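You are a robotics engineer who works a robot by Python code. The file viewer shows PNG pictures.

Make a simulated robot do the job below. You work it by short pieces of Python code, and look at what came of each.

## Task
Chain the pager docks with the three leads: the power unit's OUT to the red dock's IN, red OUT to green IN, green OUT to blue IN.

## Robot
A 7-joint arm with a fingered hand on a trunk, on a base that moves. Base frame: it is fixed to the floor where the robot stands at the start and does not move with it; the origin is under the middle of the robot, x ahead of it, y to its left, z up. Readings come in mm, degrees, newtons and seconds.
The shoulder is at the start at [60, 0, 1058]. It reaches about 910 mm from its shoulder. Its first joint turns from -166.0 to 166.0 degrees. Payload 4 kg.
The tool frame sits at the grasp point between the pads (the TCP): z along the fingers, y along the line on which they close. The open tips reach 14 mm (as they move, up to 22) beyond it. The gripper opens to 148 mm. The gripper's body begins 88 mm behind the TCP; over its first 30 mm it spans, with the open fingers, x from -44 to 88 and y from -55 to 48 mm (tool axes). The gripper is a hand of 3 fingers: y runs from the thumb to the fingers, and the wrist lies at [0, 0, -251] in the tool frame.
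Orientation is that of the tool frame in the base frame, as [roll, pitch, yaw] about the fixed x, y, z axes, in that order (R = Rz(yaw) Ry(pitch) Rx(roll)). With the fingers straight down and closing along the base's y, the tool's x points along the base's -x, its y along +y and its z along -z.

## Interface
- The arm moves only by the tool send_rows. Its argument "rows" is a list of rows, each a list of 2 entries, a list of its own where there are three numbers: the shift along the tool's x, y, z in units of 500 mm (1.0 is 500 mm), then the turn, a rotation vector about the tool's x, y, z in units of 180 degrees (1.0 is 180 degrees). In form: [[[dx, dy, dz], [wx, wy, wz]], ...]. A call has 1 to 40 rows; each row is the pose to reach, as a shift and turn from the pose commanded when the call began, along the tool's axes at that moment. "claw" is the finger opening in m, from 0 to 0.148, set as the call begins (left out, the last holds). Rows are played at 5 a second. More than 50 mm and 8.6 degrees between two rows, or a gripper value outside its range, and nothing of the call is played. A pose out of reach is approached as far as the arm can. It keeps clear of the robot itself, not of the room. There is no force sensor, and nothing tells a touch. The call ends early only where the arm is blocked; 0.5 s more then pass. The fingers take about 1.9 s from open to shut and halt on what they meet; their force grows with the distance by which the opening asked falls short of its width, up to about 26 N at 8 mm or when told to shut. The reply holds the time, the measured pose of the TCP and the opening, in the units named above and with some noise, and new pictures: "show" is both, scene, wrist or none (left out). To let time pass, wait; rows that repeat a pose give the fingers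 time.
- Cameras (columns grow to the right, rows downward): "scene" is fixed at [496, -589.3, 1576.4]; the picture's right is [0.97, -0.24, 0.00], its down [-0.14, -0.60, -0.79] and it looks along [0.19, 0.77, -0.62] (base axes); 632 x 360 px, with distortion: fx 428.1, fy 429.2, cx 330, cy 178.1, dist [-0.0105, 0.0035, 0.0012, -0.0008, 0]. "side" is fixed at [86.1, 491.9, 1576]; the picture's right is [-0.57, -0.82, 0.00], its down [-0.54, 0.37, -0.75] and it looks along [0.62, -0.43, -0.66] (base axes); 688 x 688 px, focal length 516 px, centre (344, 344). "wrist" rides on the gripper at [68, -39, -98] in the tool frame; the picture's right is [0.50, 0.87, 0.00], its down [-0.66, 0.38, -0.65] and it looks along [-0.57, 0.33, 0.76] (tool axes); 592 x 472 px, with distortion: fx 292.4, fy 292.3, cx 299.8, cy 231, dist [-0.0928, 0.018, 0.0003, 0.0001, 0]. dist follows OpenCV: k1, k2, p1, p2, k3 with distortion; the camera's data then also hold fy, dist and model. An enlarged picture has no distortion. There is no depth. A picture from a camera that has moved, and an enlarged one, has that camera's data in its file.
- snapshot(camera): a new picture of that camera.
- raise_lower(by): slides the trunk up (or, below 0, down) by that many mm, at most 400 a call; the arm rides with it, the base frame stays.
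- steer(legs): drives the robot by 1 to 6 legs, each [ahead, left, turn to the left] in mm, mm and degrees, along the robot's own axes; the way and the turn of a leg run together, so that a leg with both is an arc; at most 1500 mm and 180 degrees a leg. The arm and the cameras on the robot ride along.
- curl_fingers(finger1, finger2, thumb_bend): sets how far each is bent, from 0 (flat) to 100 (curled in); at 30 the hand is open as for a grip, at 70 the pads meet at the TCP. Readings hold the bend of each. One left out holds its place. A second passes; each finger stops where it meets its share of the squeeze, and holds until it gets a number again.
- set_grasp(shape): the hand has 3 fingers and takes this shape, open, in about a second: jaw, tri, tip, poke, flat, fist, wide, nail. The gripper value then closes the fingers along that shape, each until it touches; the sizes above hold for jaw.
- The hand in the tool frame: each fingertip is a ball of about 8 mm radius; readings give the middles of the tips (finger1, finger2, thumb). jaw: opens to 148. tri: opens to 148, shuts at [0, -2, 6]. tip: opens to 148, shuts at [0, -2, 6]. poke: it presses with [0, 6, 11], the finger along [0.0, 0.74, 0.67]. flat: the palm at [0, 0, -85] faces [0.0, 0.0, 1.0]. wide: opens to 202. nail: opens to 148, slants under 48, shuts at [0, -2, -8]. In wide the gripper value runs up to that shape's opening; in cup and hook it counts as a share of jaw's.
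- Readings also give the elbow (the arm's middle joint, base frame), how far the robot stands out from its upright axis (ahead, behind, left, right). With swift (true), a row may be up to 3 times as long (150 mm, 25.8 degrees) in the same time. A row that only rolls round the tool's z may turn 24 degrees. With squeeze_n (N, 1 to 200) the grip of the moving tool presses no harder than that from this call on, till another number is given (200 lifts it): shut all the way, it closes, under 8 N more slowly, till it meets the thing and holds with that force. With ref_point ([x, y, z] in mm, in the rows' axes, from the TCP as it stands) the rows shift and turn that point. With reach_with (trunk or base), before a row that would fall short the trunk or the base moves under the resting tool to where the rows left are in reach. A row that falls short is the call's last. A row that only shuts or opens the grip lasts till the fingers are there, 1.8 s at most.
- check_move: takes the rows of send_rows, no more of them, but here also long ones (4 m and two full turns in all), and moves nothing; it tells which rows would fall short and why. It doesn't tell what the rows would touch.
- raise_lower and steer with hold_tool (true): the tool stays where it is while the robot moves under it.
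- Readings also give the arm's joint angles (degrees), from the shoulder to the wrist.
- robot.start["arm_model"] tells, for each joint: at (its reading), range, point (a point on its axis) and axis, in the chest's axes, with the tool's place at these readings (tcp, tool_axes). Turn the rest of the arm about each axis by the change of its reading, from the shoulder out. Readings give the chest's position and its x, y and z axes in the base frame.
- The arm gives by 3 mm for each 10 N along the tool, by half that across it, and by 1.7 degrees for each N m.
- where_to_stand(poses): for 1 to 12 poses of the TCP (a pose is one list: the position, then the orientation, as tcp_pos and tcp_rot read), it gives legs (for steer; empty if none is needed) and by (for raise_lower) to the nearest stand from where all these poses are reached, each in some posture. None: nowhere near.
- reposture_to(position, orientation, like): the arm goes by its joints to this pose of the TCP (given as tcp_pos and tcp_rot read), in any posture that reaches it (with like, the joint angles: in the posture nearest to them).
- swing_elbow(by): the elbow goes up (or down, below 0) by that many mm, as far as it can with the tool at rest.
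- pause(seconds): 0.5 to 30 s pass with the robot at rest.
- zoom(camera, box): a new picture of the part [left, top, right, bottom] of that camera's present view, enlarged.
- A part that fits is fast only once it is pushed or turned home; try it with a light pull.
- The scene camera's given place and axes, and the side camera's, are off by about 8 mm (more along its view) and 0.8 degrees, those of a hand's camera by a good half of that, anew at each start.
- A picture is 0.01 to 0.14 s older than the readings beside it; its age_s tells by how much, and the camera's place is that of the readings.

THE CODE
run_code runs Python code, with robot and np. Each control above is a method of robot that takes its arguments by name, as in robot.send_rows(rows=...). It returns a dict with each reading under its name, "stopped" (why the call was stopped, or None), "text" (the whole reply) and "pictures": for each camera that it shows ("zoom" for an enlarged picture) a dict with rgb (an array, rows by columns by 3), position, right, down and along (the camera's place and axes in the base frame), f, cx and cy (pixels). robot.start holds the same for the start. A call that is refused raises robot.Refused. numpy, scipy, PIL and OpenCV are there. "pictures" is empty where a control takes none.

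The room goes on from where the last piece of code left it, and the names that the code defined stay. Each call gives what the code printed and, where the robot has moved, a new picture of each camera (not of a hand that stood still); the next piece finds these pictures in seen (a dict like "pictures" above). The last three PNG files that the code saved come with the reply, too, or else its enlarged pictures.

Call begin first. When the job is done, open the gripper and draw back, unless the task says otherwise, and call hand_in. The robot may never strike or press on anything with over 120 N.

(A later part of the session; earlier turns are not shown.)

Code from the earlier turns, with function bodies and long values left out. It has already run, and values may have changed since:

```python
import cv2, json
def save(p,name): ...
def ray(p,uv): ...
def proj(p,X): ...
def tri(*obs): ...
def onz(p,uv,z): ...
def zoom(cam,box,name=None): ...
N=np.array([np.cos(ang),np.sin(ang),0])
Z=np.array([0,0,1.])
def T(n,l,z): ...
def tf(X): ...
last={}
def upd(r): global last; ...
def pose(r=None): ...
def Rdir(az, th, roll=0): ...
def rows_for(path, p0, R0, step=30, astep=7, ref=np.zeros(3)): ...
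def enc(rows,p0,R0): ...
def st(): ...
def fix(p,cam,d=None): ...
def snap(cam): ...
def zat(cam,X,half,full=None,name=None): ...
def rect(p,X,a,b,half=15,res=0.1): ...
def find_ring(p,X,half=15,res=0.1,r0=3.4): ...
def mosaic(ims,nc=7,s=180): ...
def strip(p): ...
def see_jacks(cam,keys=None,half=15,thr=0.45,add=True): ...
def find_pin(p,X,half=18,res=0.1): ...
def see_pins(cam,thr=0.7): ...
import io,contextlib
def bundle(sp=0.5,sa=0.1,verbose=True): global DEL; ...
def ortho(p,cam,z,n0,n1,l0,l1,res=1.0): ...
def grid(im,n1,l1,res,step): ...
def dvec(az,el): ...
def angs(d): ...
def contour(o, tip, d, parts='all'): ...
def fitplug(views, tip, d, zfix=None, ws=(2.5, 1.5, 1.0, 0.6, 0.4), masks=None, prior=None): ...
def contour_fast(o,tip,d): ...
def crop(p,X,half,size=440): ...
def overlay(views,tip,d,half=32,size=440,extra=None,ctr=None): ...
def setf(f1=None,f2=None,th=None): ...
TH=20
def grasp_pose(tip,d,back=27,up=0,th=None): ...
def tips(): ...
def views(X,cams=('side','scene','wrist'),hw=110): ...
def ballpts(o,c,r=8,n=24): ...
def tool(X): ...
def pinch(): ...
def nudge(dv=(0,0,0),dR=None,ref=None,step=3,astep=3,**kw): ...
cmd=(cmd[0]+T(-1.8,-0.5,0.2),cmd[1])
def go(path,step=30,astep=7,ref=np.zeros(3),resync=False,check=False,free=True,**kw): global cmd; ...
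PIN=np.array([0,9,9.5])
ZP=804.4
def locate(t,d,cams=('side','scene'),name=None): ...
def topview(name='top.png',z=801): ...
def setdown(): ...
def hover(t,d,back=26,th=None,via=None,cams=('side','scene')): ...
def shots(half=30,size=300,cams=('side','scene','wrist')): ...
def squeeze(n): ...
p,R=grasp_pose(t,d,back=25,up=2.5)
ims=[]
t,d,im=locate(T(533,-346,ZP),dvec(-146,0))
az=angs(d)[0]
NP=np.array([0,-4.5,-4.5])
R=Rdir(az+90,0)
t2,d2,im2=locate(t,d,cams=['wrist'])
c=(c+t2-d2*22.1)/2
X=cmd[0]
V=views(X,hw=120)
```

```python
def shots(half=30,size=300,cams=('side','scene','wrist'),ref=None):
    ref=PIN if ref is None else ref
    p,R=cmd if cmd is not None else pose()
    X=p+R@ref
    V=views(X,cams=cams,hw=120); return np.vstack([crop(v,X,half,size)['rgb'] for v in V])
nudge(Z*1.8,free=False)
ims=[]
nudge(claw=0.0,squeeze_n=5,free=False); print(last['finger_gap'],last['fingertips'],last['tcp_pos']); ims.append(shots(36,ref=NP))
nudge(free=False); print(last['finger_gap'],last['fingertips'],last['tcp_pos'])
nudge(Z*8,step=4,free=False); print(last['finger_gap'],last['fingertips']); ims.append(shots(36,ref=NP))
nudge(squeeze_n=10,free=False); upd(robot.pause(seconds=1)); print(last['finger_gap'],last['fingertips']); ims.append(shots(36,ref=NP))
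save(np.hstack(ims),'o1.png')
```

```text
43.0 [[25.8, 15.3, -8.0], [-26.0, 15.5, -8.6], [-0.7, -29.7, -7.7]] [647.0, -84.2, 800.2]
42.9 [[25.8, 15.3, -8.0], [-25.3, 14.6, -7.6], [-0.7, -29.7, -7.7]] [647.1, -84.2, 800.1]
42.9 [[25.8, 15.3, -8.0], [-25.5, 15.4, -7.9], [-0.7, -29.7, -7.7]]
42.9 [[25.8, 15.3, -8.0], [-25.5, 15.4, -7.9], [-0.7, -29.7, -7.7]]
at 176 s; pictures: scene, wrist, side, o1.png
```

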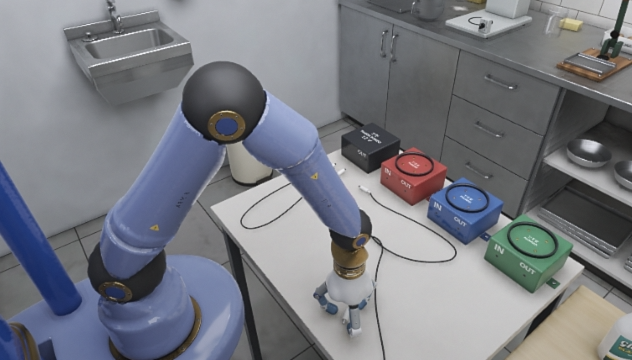

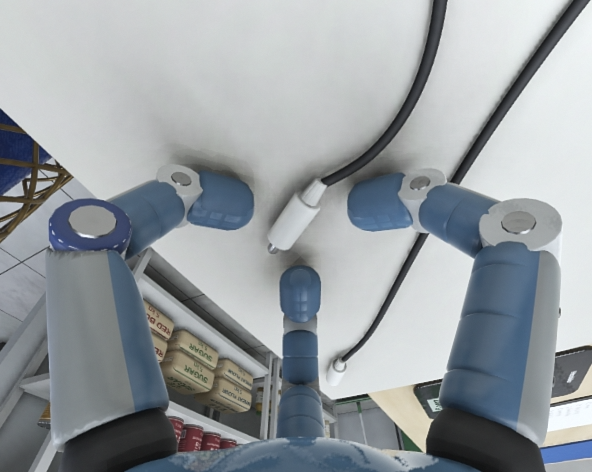

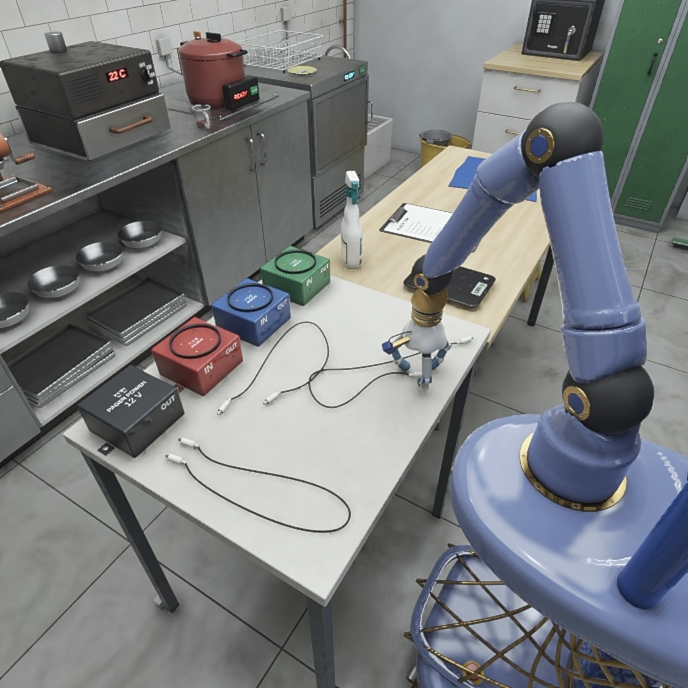

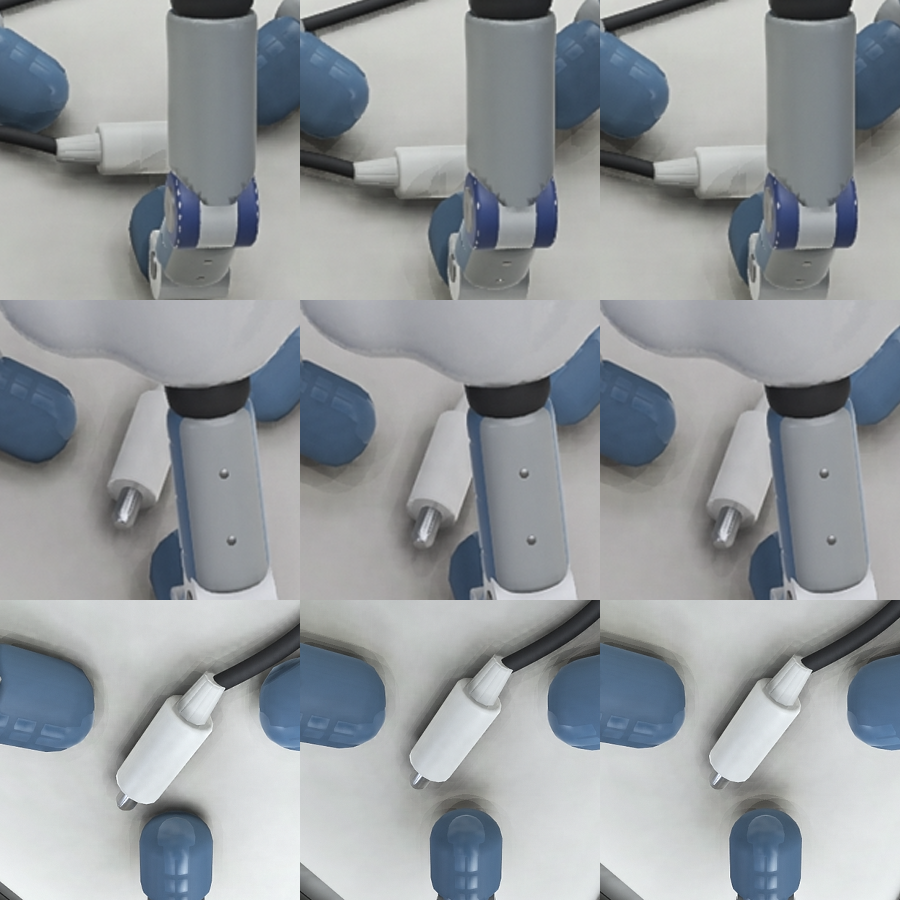

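```python
r=nudge(claw=0.04,squeeze_n=5,free=False); print(r['text'])
r=nudge(claw=0.034,free=False); print(r['finger_gap'],r['fingertips'])
nudge(Z*(800.3-cmd[0][2]),step=3,free=False); print(last['finger_gap'],last['fingertips'],last['tcp_pos'])
ims=[]
r=nudge(claw=0.0,squeeze_n=5,free=False); print(r['text']); ims.append(shots(36,ref=NP))
nudge(Z*8,step=4,free=False); print(last['finger_gap'],last['fingertips']); ims.append(shots(36,ref=NP))
save(np.hstack(ims),'o1.png')
```

```text
t: 178.6
tcp_pos: [648.6, -84.6, 807.3]
tcp_rot: [179.8, 0.2, 57.5]
finger_gap: 39.8
shape: nail
bend: [64.0, 64.0, 53.0]
fingertips: [[23.9, 14.4, -7.7], [-24.0, 14.3, -8.1], [0.5, -26.6, -7.8]]
joint angles: [36.7, 29.2, 14.2, 126.9, -16.7, 25.7, 46.8]
elbow: [480.6, -115.4, 1334.2]
joints allow a turn about the tool's z of: [200.0, -260.0]
trunk travel left (down, up): [-493.0, 97.0]
robot x, y, heading: [233.4, -105.5, 23.5]
stands out: [466.0, 340.0, 337.0, 317.0]
chest position: [232.9, -103.8, 1057.9]
chest axes: [[0.9172, 0.3984, -0.0001], [-0.3984, 0.9172, 0.0], [0.0, 0.0, 1.0]]
34.7 [[22.4, 12.0, -8.2], [-20.9, 12.4, -9.7], [-0.2, -26.2, -8.0]]
33.8 [[20.7, 12.6, -8.1], [-20.4, 12.8, -8.2], [-0.6, -24.2, -8.3]] [648.3, -84.6, 800.1]
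t: 181.9
tcp_pos: [648.3, -84.5, 799.9]
tcp_rot: [179.8, 0.2, 57.5]
finger_gap: 16.1
shape: nail
bend: [73.0, 73.0, 58.0]
fingertips: [[10.7, 6.9, -10.5], [-9.4, 7.2, -9.7], [0.3, -17.4, -8.3]]
joint angles: [36.2, 30.3, 13.5, 126.9, -17.1, 24.6, 47.2]
elbow: [485.5, -113.3, 1329.6]
joints allow a turn about the tool's z of: [200.0, -260.0]
trunk travel left (down, up): [-493.0, 97.0]
robot x, y, heading: [233.4, -105.5, 23.5]
stands out: [456.0, 340.0, 337.0, 317.0]
chest position: [232.9, -103.8, 1057.8]
chest axes: [[0.9172, 0.3984, -0.0001], [-0.3984, 0.9172, 0.0], [0.0001, 0.0, 1.0]]
14.1 [[8.9, 7.0, -9.1], [-9.4, 7.2, -9.7], [-0.6, -16.1, -7.4]]
at 183 s; pictures: scene, wrist, side, o1.png
```

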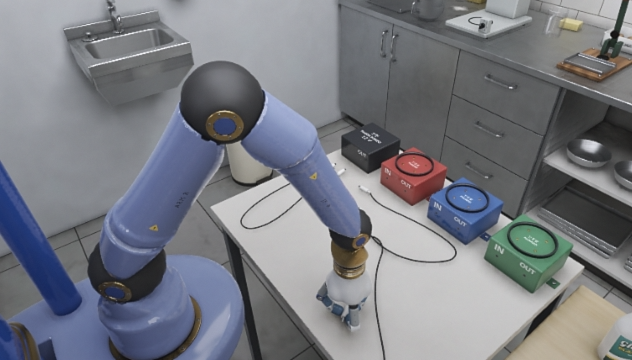

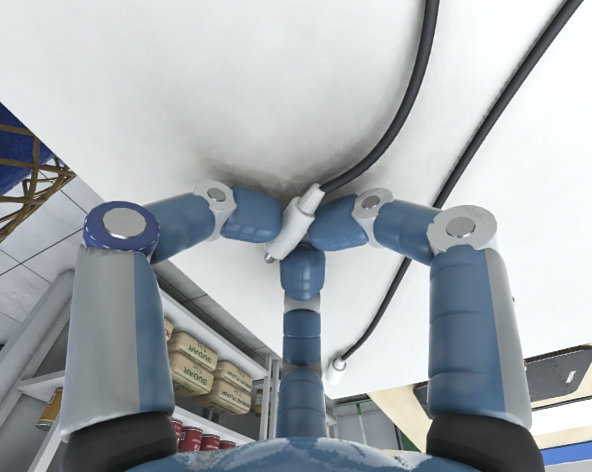

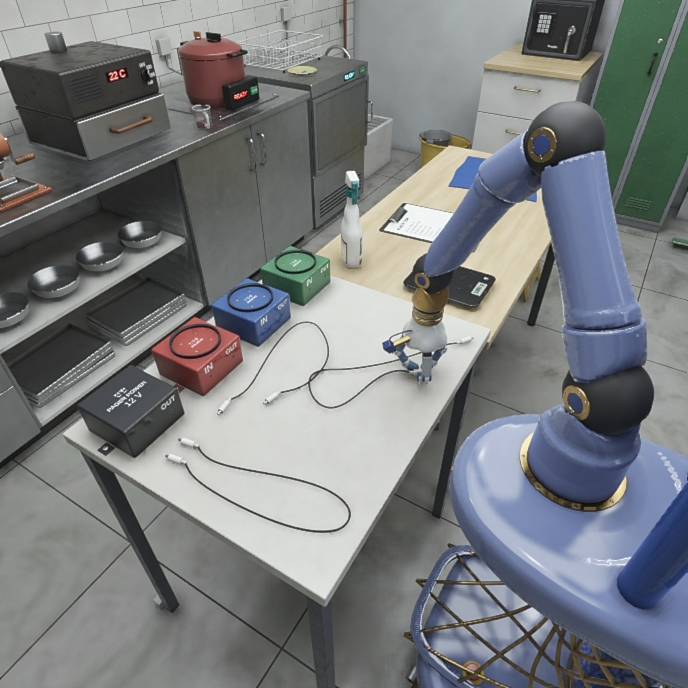

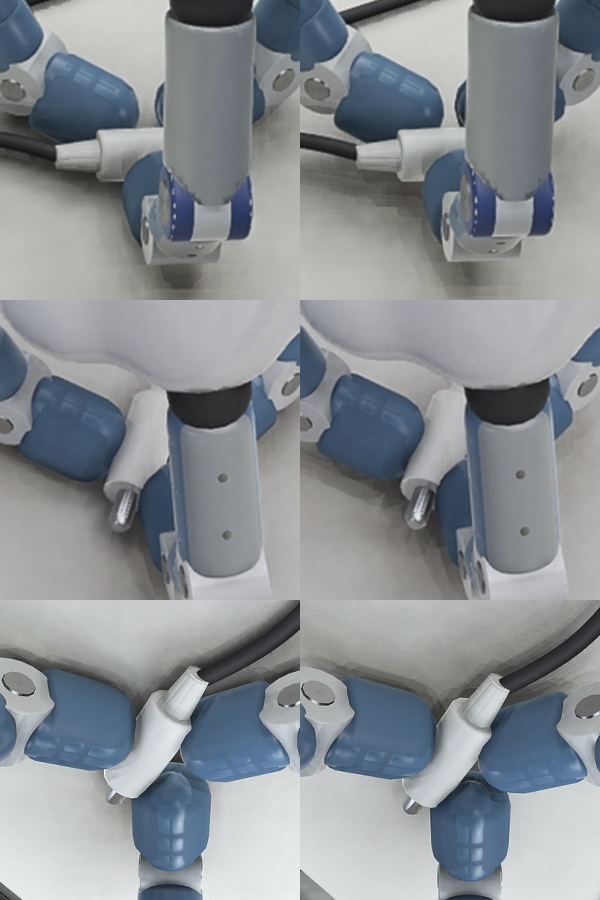

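```python
ims=[]
for s in [8,12,18]:
    nudge(squeeze_n=s,claw=0.0,free=False); upd(robot.pause(seconds=1)); print(s,last['finger_gap'],last['fingertips']); ims.append(shots(36,ref=NP))
save(np.hstack(ims),'o1.png')
```

```text
8 12.7 [[8.0, 6.7, -9.2], [-8.4, 7.4, -10.4], [0.2, -17.3, -8.1]]
12 12.4 [[7.0, 7.1, -9.6], [-7.1, 6.9, -10.2], [0.1, -15.9, -8.8]]
18 12.3 [[7.2, 6.2, -10.5], [-7.1, 6.9, -10.2], [0.1, -15.9, -8.8]]
at 188 s; pictures: scene, wrist, side, o1.png
```

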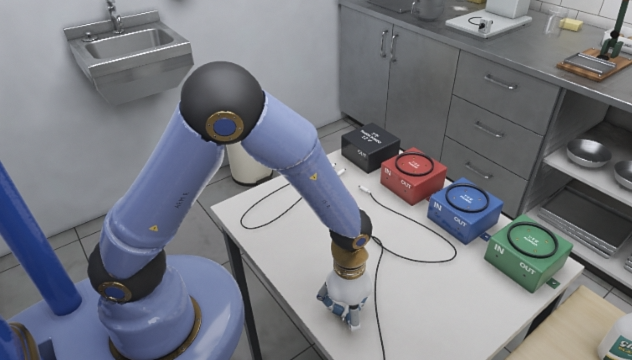

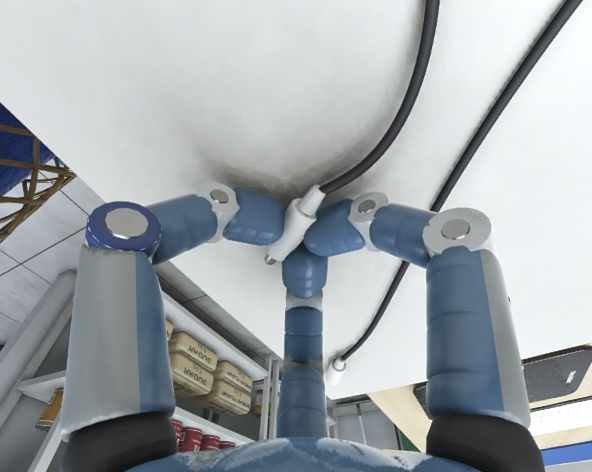

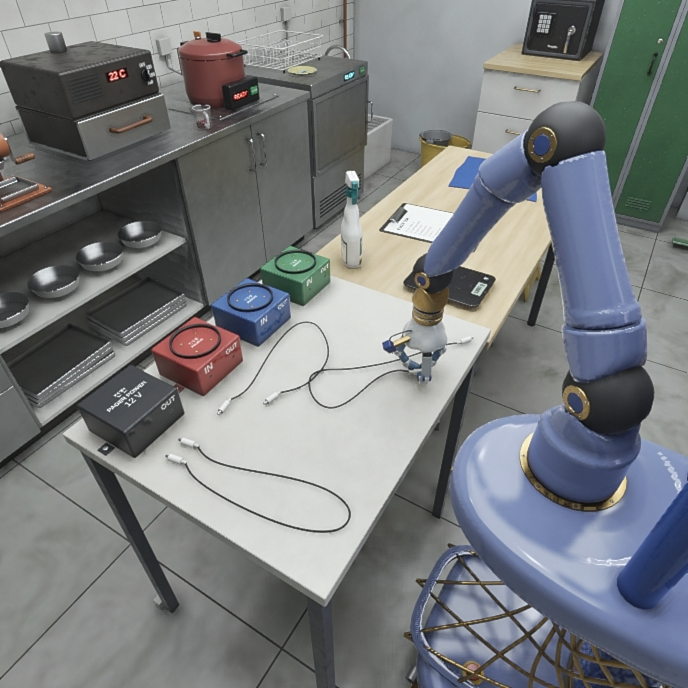

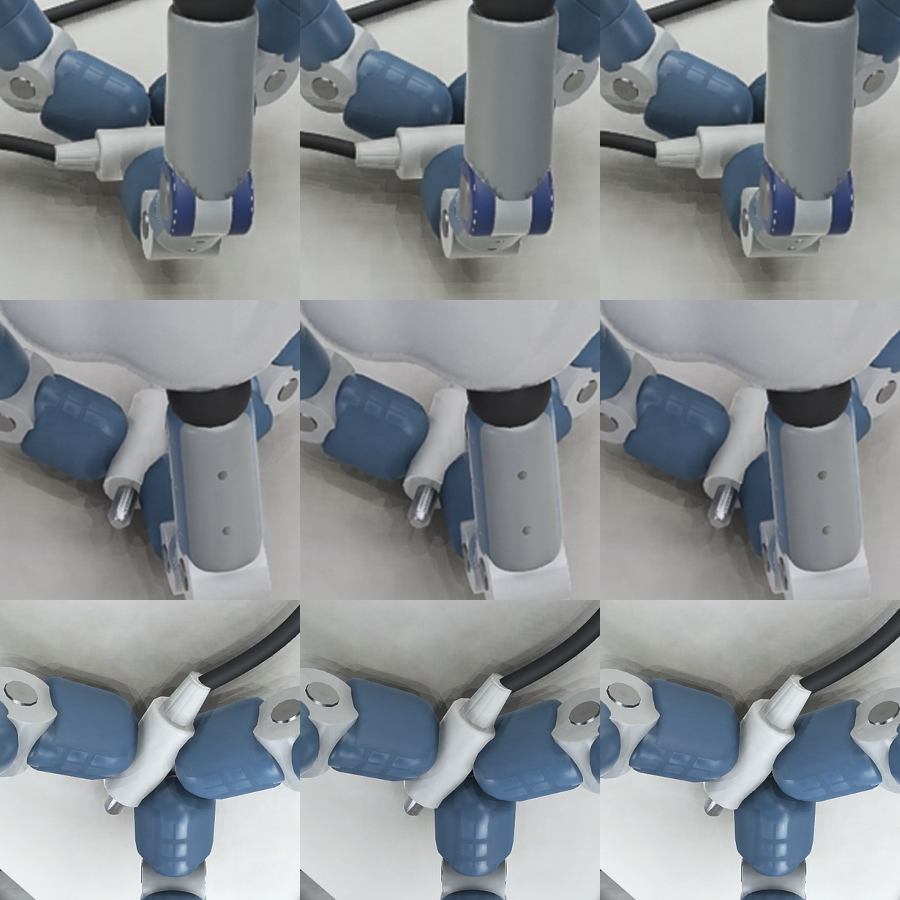

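```python
nudge(Z*20,step=8,squeeze_n=12,free=False)
path=[(T(535,-290,830),Rdir(-180+90,0)),(T(540,-220,830),Rdir(-215+90,0)),(T(570,-160,830),Rdir(-250+90,0))]
print(go(path,ref=NP,check=True))
go(path,ref=NP,step=12,astep=5); st(); print(last['finger_gap'],last['fingertips'])
topview()
```

```text
every row is in reach
fingertips at the last pose, as now bent (base frame): [[583.0, 74.0, 835.0], [574.0, 84.0, 835.0], [595.0, 95.0, 833.0]]
tcp(n,l,z) [ 567.31 -164.57  825.  ] err [ 1.15 -2.28 -0.38] [ 0.07 -0.2  -0.07] q [-12.4, 23.2, -8.5, 132.0, 8.2, 25.0, 156.8] trunk [-493.0, 97.0]
11.9 [[7.2, 6.2, -10.5], [-7.5, 7.2, -10.0], [-0.3, -16.1, -8.2]]
at 193 s; pictures: scene, wrist, side, top.png
```

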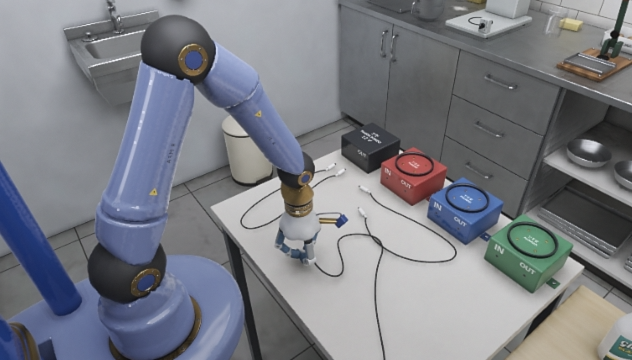

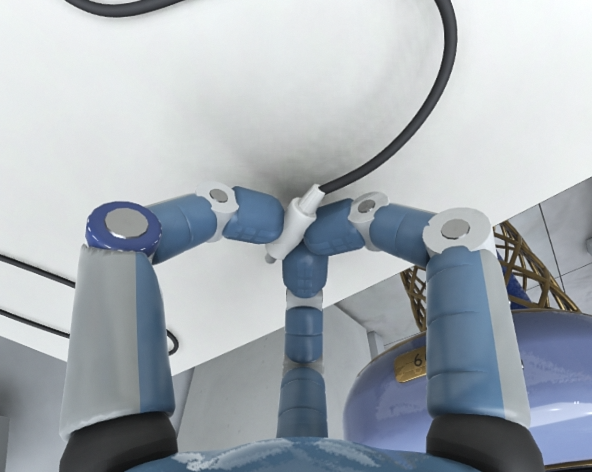

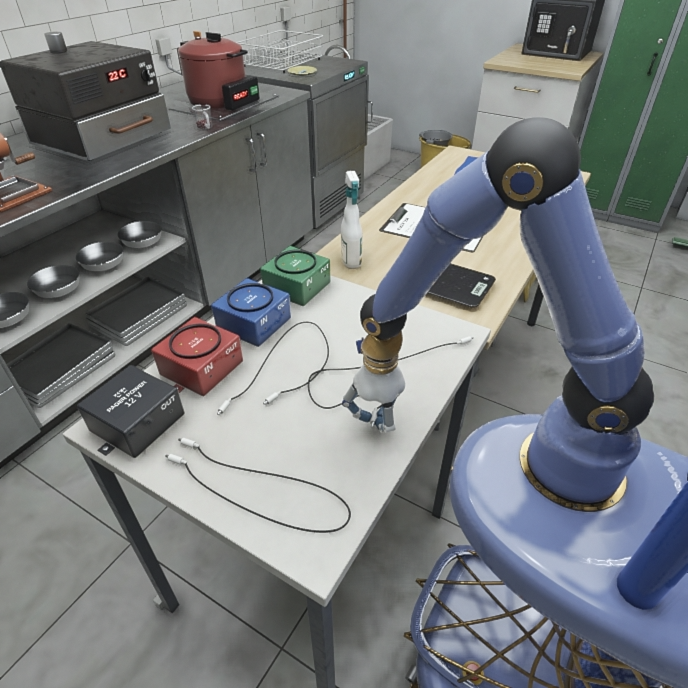

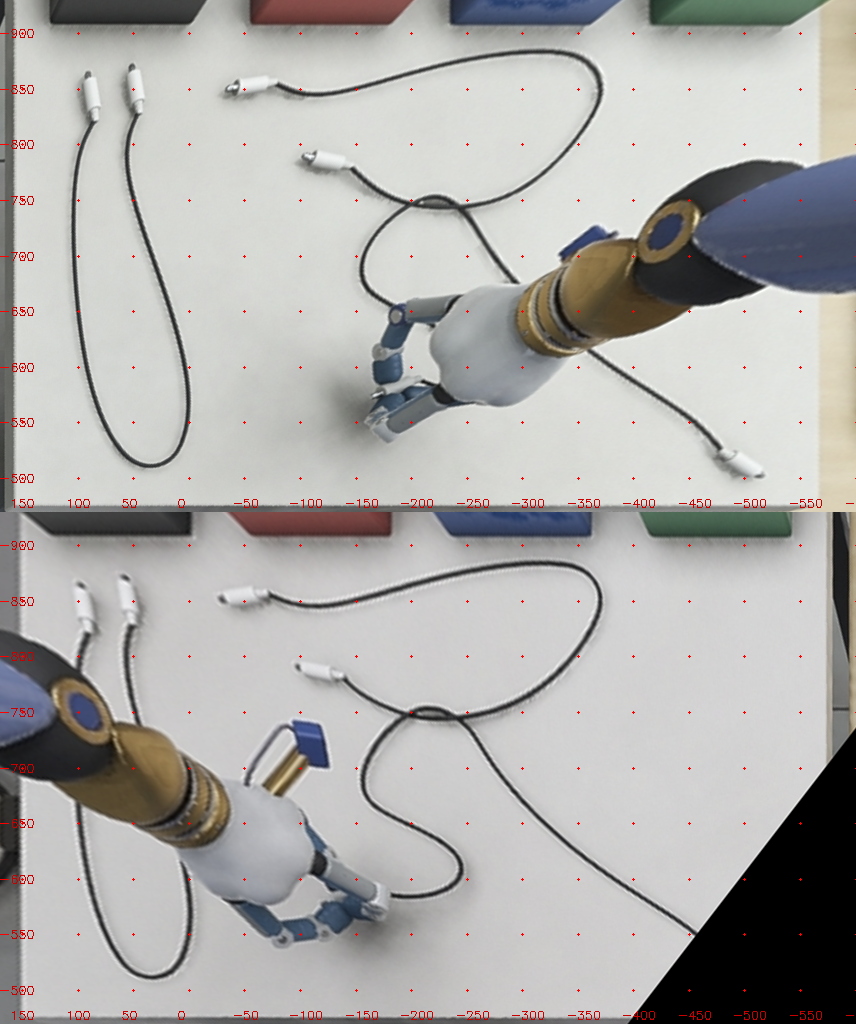

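```python
def nail_down(open_=0.034):
    nudge(Z*(801.2-cmd[0][2]),step=5,free=False); nudge(claw=open_,free=False); nudge(Z*15,step=5,free=False); nudge(Z*75,step=20)
nail_down(); st()
go([(T(650,-150,930),Rdir(-60,0))],ref=NP)
C1=locate(T(563,-139,ZP),dvec(110,0)); Bf=locate(T(847.5,-31,ZP),dvec(97,0)); Bn=locate(T(789,-95,ZP),dvec(77,0))
save(np.vstack([C1[2],Bf[2],Bn[2]]),'o1.png')
```

```text
tcp(n,l,z) [ 566.97 -164.1   891.8 ] err [ 0.61 -1.35  0.45] [ 0.14 -0.18  0.02] q [-19.3, 13.2, -15.7, 130.1, 6.1, 36.9, 158.5] trunk [-493.0, 97.0]
plug [ 563.62 -140.1   804.39] [103.4   0.6]
plug [847.51 -30.64 804.81] [98.3  0.1]
plug [787.7  -99.21 804.85] [78.5  0.4]
at 202 s; pictures: scene, wrist, side, o1.png
```

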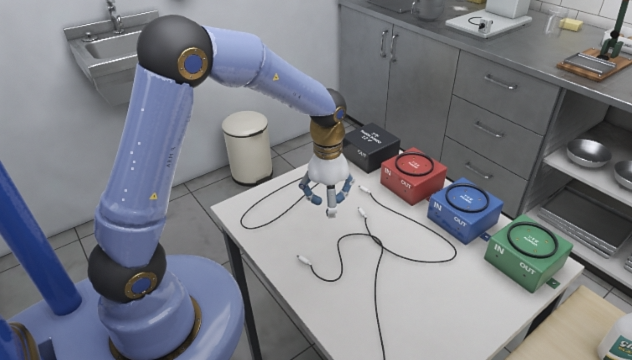

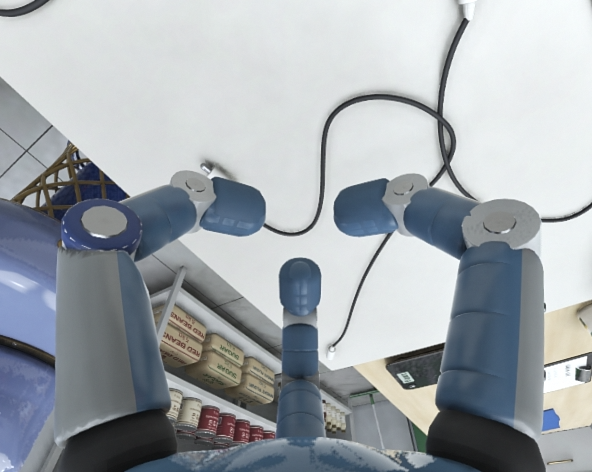

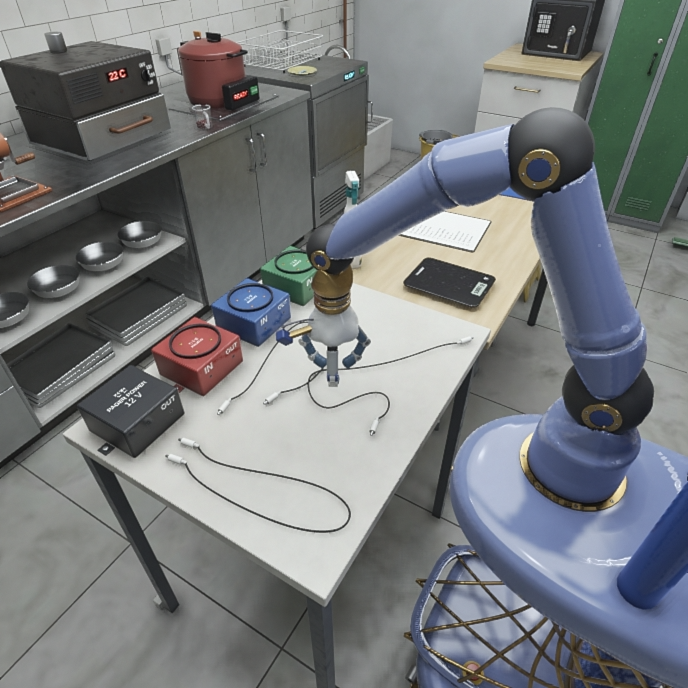

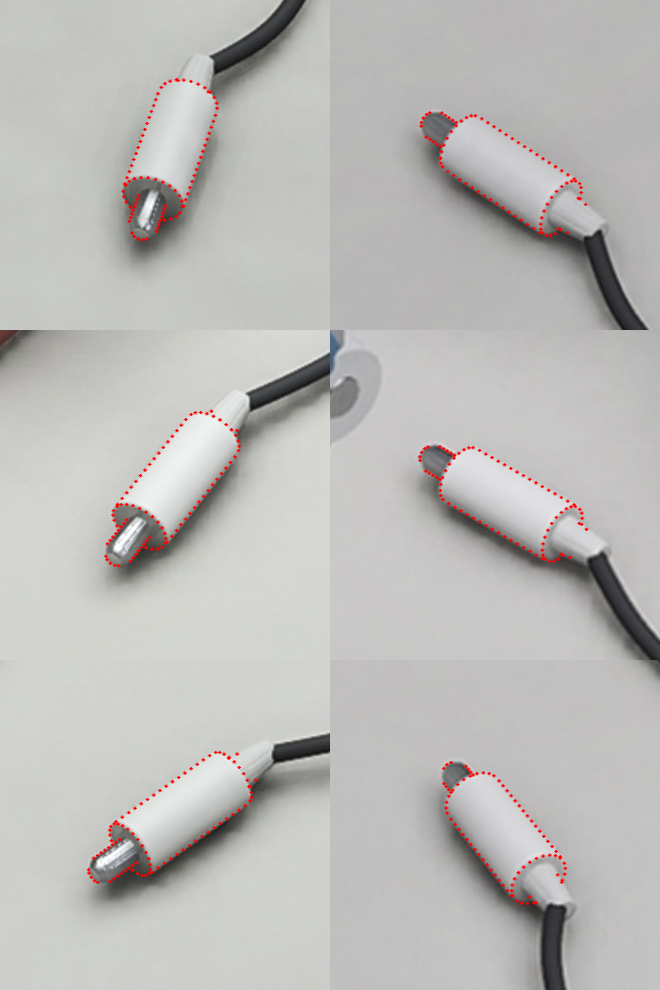

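```python
X=cmd[0]+cmd[1]@np.array([0,0,-30.]); V=[fix(zat(c,X,60),c) for c in ('side','scene')]
Q=[crop(v,X,90,660) for v in V]
def ringpts(r,z,n=72):
    a=np.linspace(0,2*np.pi,n,endpoint=False); return np.stack([r*np.cos(a),r*np.sin(a),0*a+z],1)@cmd[1].T+cmd[0]
out=[]
for q in Q:
    im=q['rgb'].copy()
    for azf in (30,150,270):
        for r_,z_,col in [(38,-88,(255,0,0)),(50,-40,(0,255,0)),(60,-40,(255,255,0)),(70,-40,(255,0,255)),(60,-30,(0,255,255)),(40,-10,(255,128,0))]:
            P=cmd[0]+cmd[1]@np.array([r_*np.cos(np.radians(azf)),r_*np.sin(np.radians(azf)),z_]); u,v=proj(q,P); cv2.circle(im,(int(u),int(v)),3,col,-1)
    out.append(im)
save(np.hstack(out),'o1.png')
```

```text
at 202 s; pictures: o1.png
```

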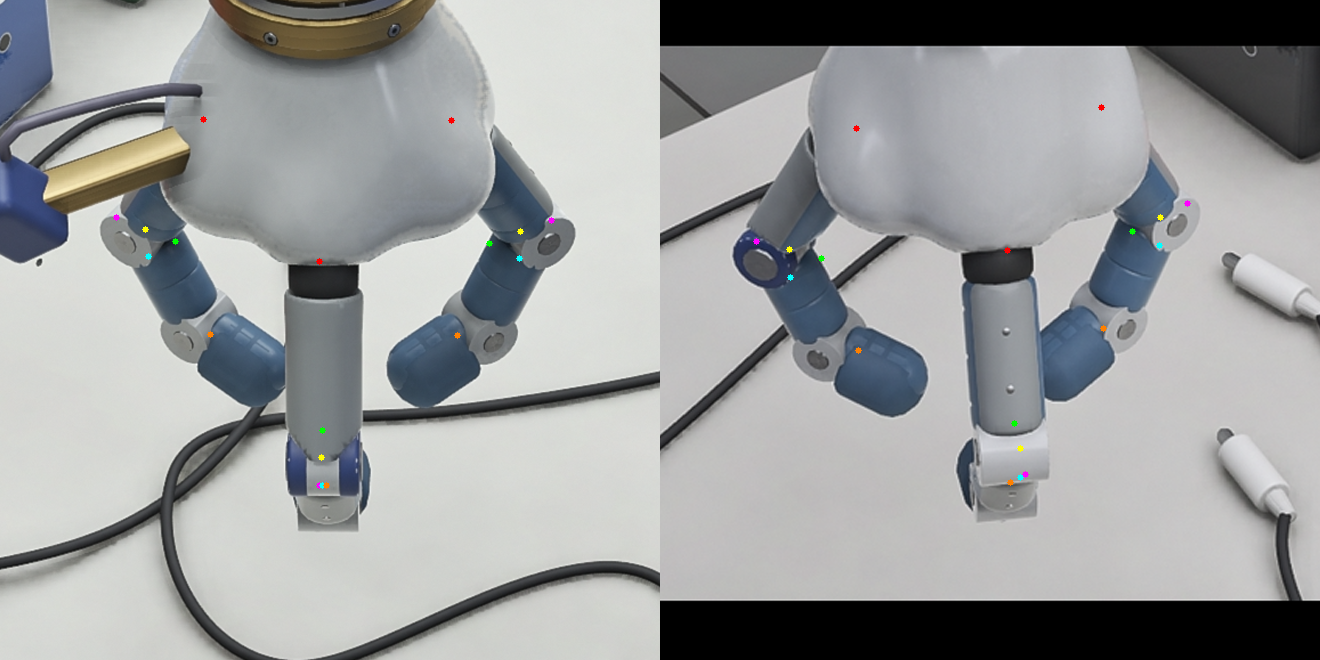

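```python
def nail_hover(t,d,haz,off=np.zeros(3),zh=900):
    R=Rdir(haz,0); c=t-d*22.1+off
    nudge(claw=0.034,squeeze_n=5)
    go([(c*[1,1,0]+Z*zh,R),(c+Z*40,R)],ref=NP,step=20); upd(robot.pause(seconds=0.5)); st()
    t2,d2,im2=locate(t,d,cams=['wrist']); print('in tool',tool(t2-d2*22.1))
    return (c+t2-d2*22.1+off)/2,R,im2
def nail_close(c,R):
    c=c.copy(); c[2]=800.6+4.5
    go([(c+Z*8,R)],ref=NP,step=8,free=False); go([(c,R)],ref=NP,step=3,free=False); st(); print(last['fingertips'])
    ims=[shots(36,ref=NP)]
    nudge(claw=0.0,squeeze_n=5,free=False); print(last['finger_gap'],last['fingertips'])
    nudge(Z*8,step=4,free=False); nudge(squeeze_n=12,claw=0.0,free=False); print(last['finger_gap'],last['fingertips']); ims.append(shots(36,ref=NP))
    save(np.hstack(ims),'o1.png')
c,R,im=nail_hover(Bf[0],Bf[1],4,off=-N*2,zh=930)
print(tf(c)); save(im,'o2.png')
nail_close(c,R)
```

```text
tcp(n,l,z) [854.02 -51.41 842.2 ] err [0.62 0.59 1.54] [ 0.06  0.11 -0.07] q [-7.5, 65.7, 14.8, 44.3, -14.0, 71.4, 13.8] trunk [-493.0, 97.0]
plug [846.25 -30.56 804.4 ] [98.4  0.4]
in tool [-0.77 -4.49 37.98]
[848.08 -52.47 804.51]
tcp(n,l,z) [851.99 -51.05 801.  ] err [-0.58  1.1   0.4 ] [-0.19 -0.11  0.  ] q [-7.7, 68.3, 14.0, 46.5, -14.4, 66.3, 14.4] trunk [-493.0, 97.0]
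[[20.6, 11.6, -7.5], [-21.5, 12.5, -8.0], [-0.4, -25.5, -8.0]]
15.6 [[9.4, 6.3, -9.9], [-11.7, 6.8, -8.9], [0.0, -16.6, -8.6]]
11.5 [[9.3, 5.0, -9.3], [-10.0, 4.4, -9.0], [0.1, -16.9, -7.7]]
at 212 s; pictures: scene, wrist, side, o2.png, o1.png
```

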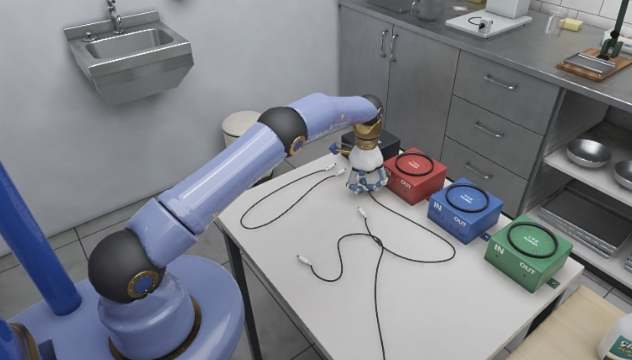

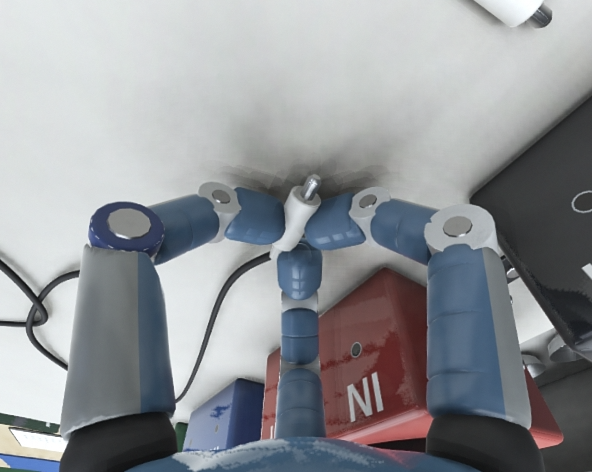

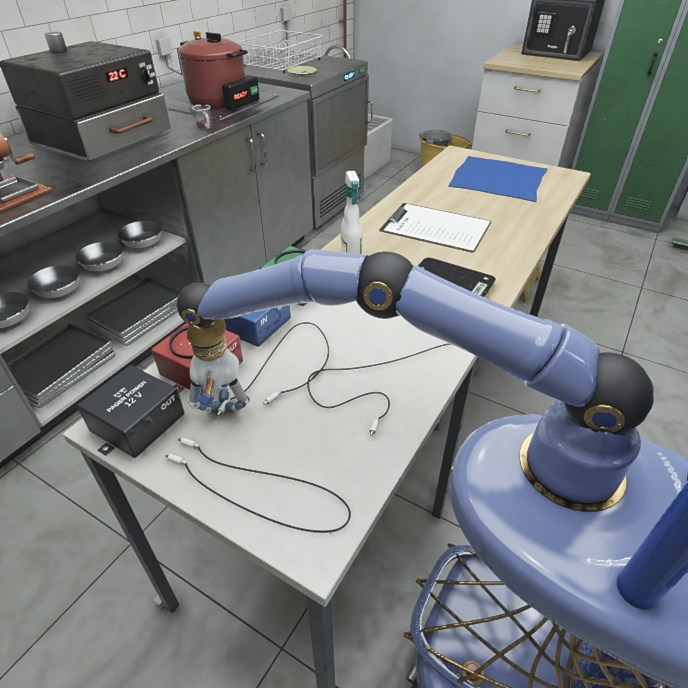

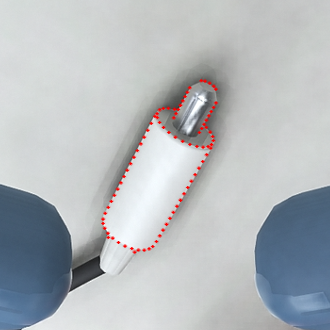

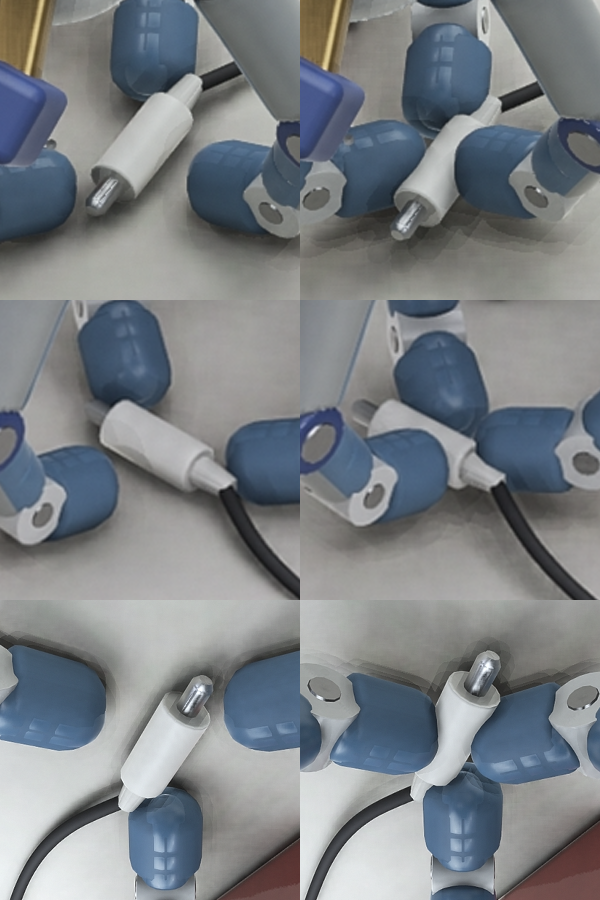

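```python
path=[(T(835,-60,850),Rdir(4,0)),(T(800,-150,980),Rdir(0,0)),(T(730,-280,1100),Rdir(-30,0)),(T(640,-350,1080),Rdir(-70,0)),(T(560,-400,980),Rdir(-110,0)),(T(580,-460,900),Rdir(-130,0))]
print(go(path,ref=NP,check=True))
go(path,ref=NP,step=18,astep=5); st(); print(last['finger_gap'],last['fingertips'])
topview()
```

```text
every row is in reach
fingertips at the last pose, as now bent (base frame): [[722.0, -195.0, 904.0], [704.0, -190.0, 904.0], [719.0, -173.0, 903.0]]
tcp(n,l,z) [ 575.25 -464.87  895.7 ] err [-1.39 -1.06  0.15] [-0.1  -0.01  0.14] q [29.6, 26.6, -10.6, 107.5, 6.5, 46.3, 85.9] trunk [-493.0, 97.0]
10.2 [[9.3, 5.0, -9.3], [-10.3, 5.1, -9.2], [0.0, -15.5, -8.3]]
at 222 s; pictures: scene, wrist, side, top.png
```

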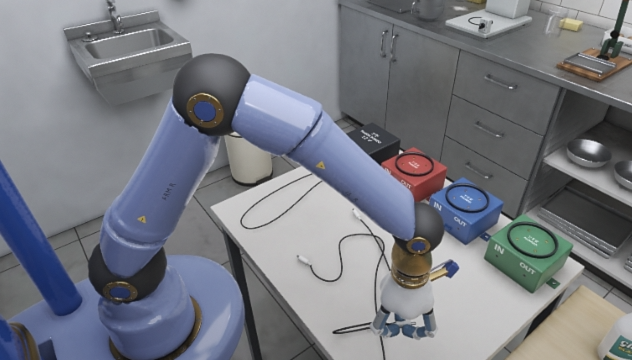

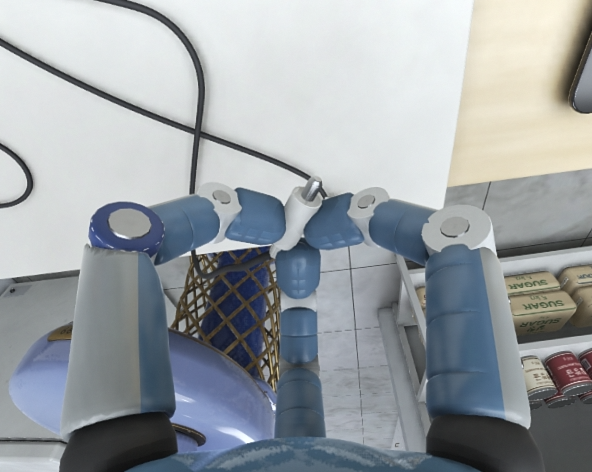

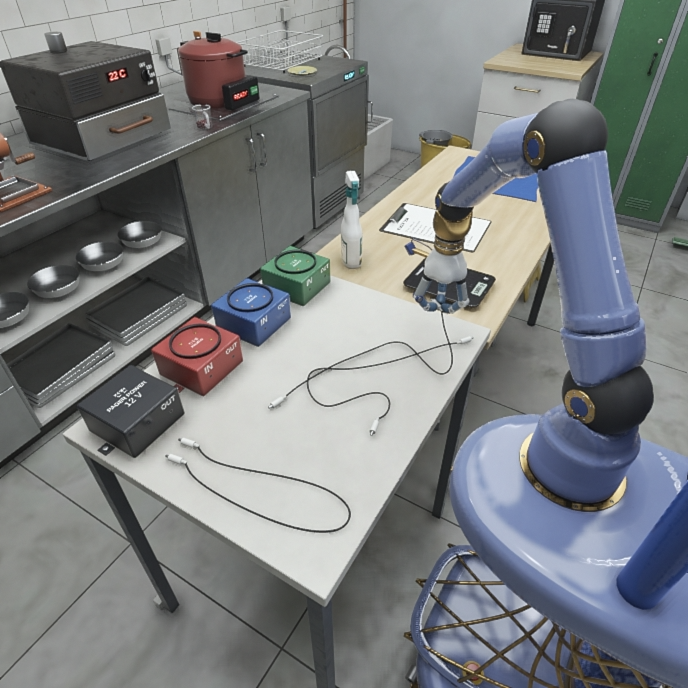

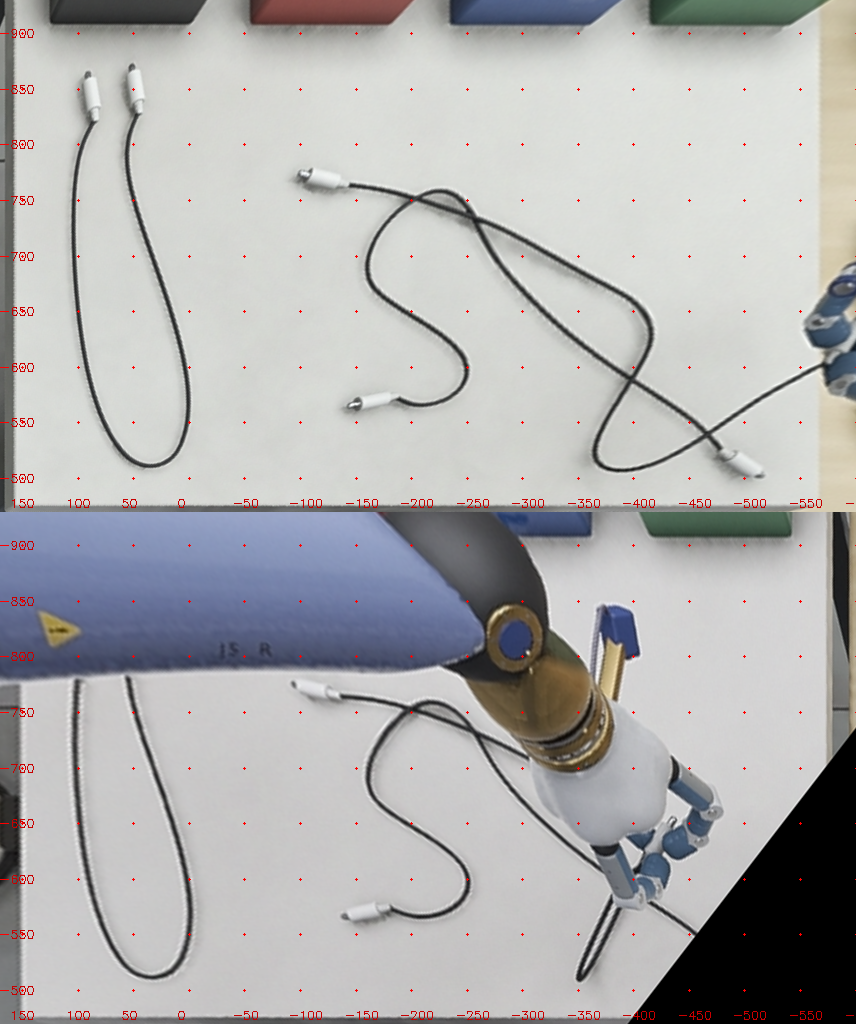

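```python
path=[(T(680,-470,870),Rdir(-100,0)),(T(790,-445,830),Rdir(-92,0))]
print(go(path,ref=NP,check=True))
go(path,ref=NP,step=15,astep=5); st(); print(last['finger_gap'],last['fingertips'])
nail_down()
go([(T(620,-200,1000),Rdir(-30,0))],ref=NP)
topview()
```

```text
every row is in reach
fingertips at the last pose, as now bent (base frame): [[914.0, -90.0, 834.0], [896.0, -97.0, 834.0], [899.0, -75.0, 833.0]]
tcp(n,l,z) [ 789.72 -448.59  824.  ] err [-0.09  0.68 -1.12] [-0.07 -0.14 -0.  ] q [23.7, 60.3, -1.7, 57.1, 1.7, 62.4, 66.2] trunk [-493.0, 97.0]
10.2 [[9.3, 5.0, -9.3], [-10.3, 5.1, -9.2], [0.0, -15.5, -8.3]]
at 234 s; pictures: scene, wrist, side, top.png
```

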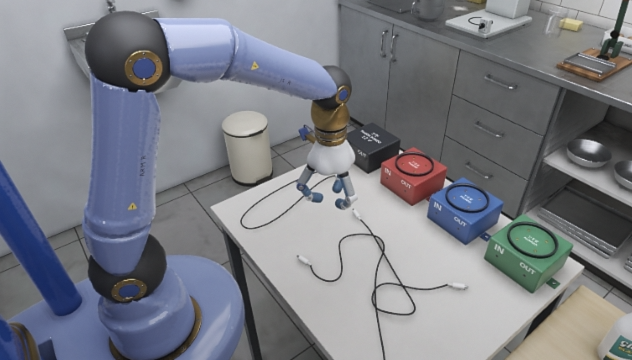

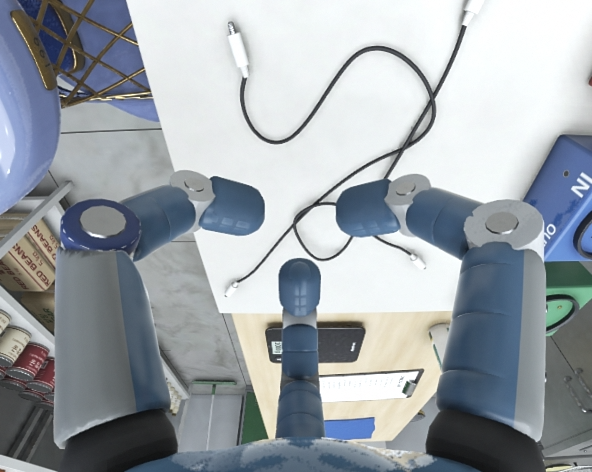

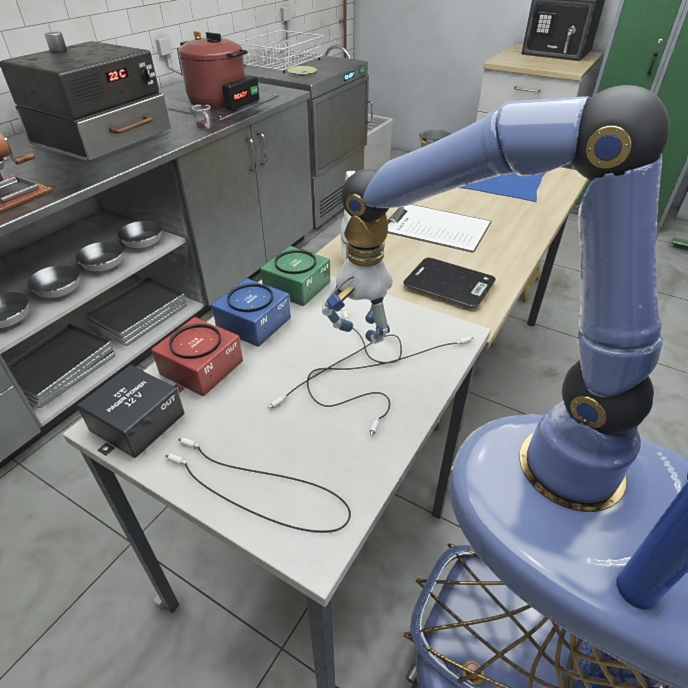

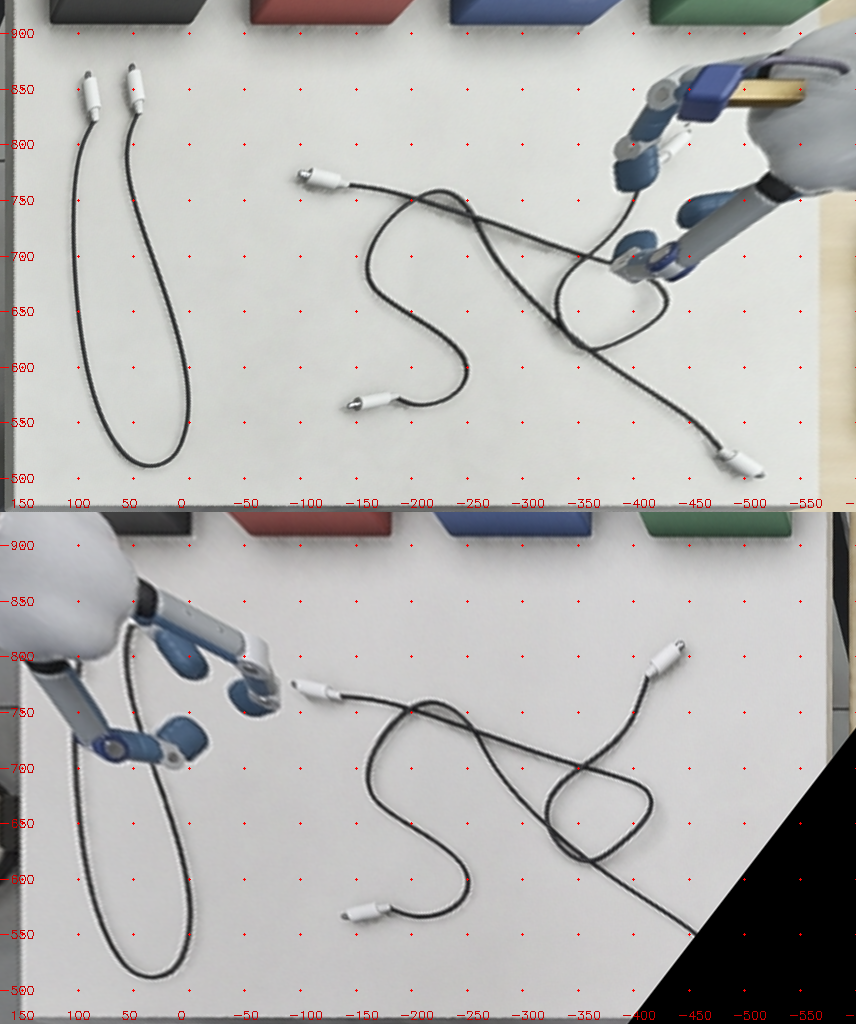

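```python
nudge(claw=0.044); print(last['fingertips'])
setf(th=100); setf(th=100)
for b in [72,76,80]:
    upd(robot.set_grasp(shape='nail')); nudge(claw=0.044,squeeze_n=5); nudge(); 
    with contextlib.redirect_stdout(io.StringIO()): setf(th=100); setf(th=100)
    print(b); setf(b,b); setf(b,b)
```

```text
[[26.5, 14.8, -7.7], [-25.3, 14.3, -8.3], [-0.2, -29.6, -8.8]]
bend [62.0, 62.0, 91.0] tips [[26.5, 14.8, -7.7], [-25.8, 15.2, -8.1], [-0.2, -1.0, -17.9]]
bend [62.0, 62.0, 100.0] tips [[26.5, 14.8, -7.7], [-25.8, 15.2, -8.1], [0.1, 26.3, -42.9]]
72
bend [65.0, 65.0, 99.0] tips [[19.3, 12.4, -4.8], [-19.5, 10.8, -5.5], [0.2, 14.7, -32.0]]
bend [68.0, 68.0, 97.0] tips [[15.1, 9.0, -2.0], [-15.2, 9.4, -1.3], [-0.2, 26.2, -35.6]]
76
bend [65.0, 65.0, 98.0] tips [[20.8, 12.1, -5.6], [-21.2, 13.0, -4.2], [0.0, 16.5, -33.3]]
bend [68.0, 68.0, 99.0] tips [[15.5, 8.9, -1.4], [-16.2, 8.7, -2.2], [0.3, 27.3, -36.8]]
80
bend [65.0, 65.0, 99.0] tips [[21.3, 12.4, -4.0], [-20.9, 12.6, -5.8], [0.1, 15.7, -32.4]]
bend [68.0, 68.0, 97.0] tips [[14.8, 8.6, -1.7], [-15.9, 8.9, -2.8], [0.3, 25.8, -36.0]]
at 262 s; pictures: scene, wrist, side
```

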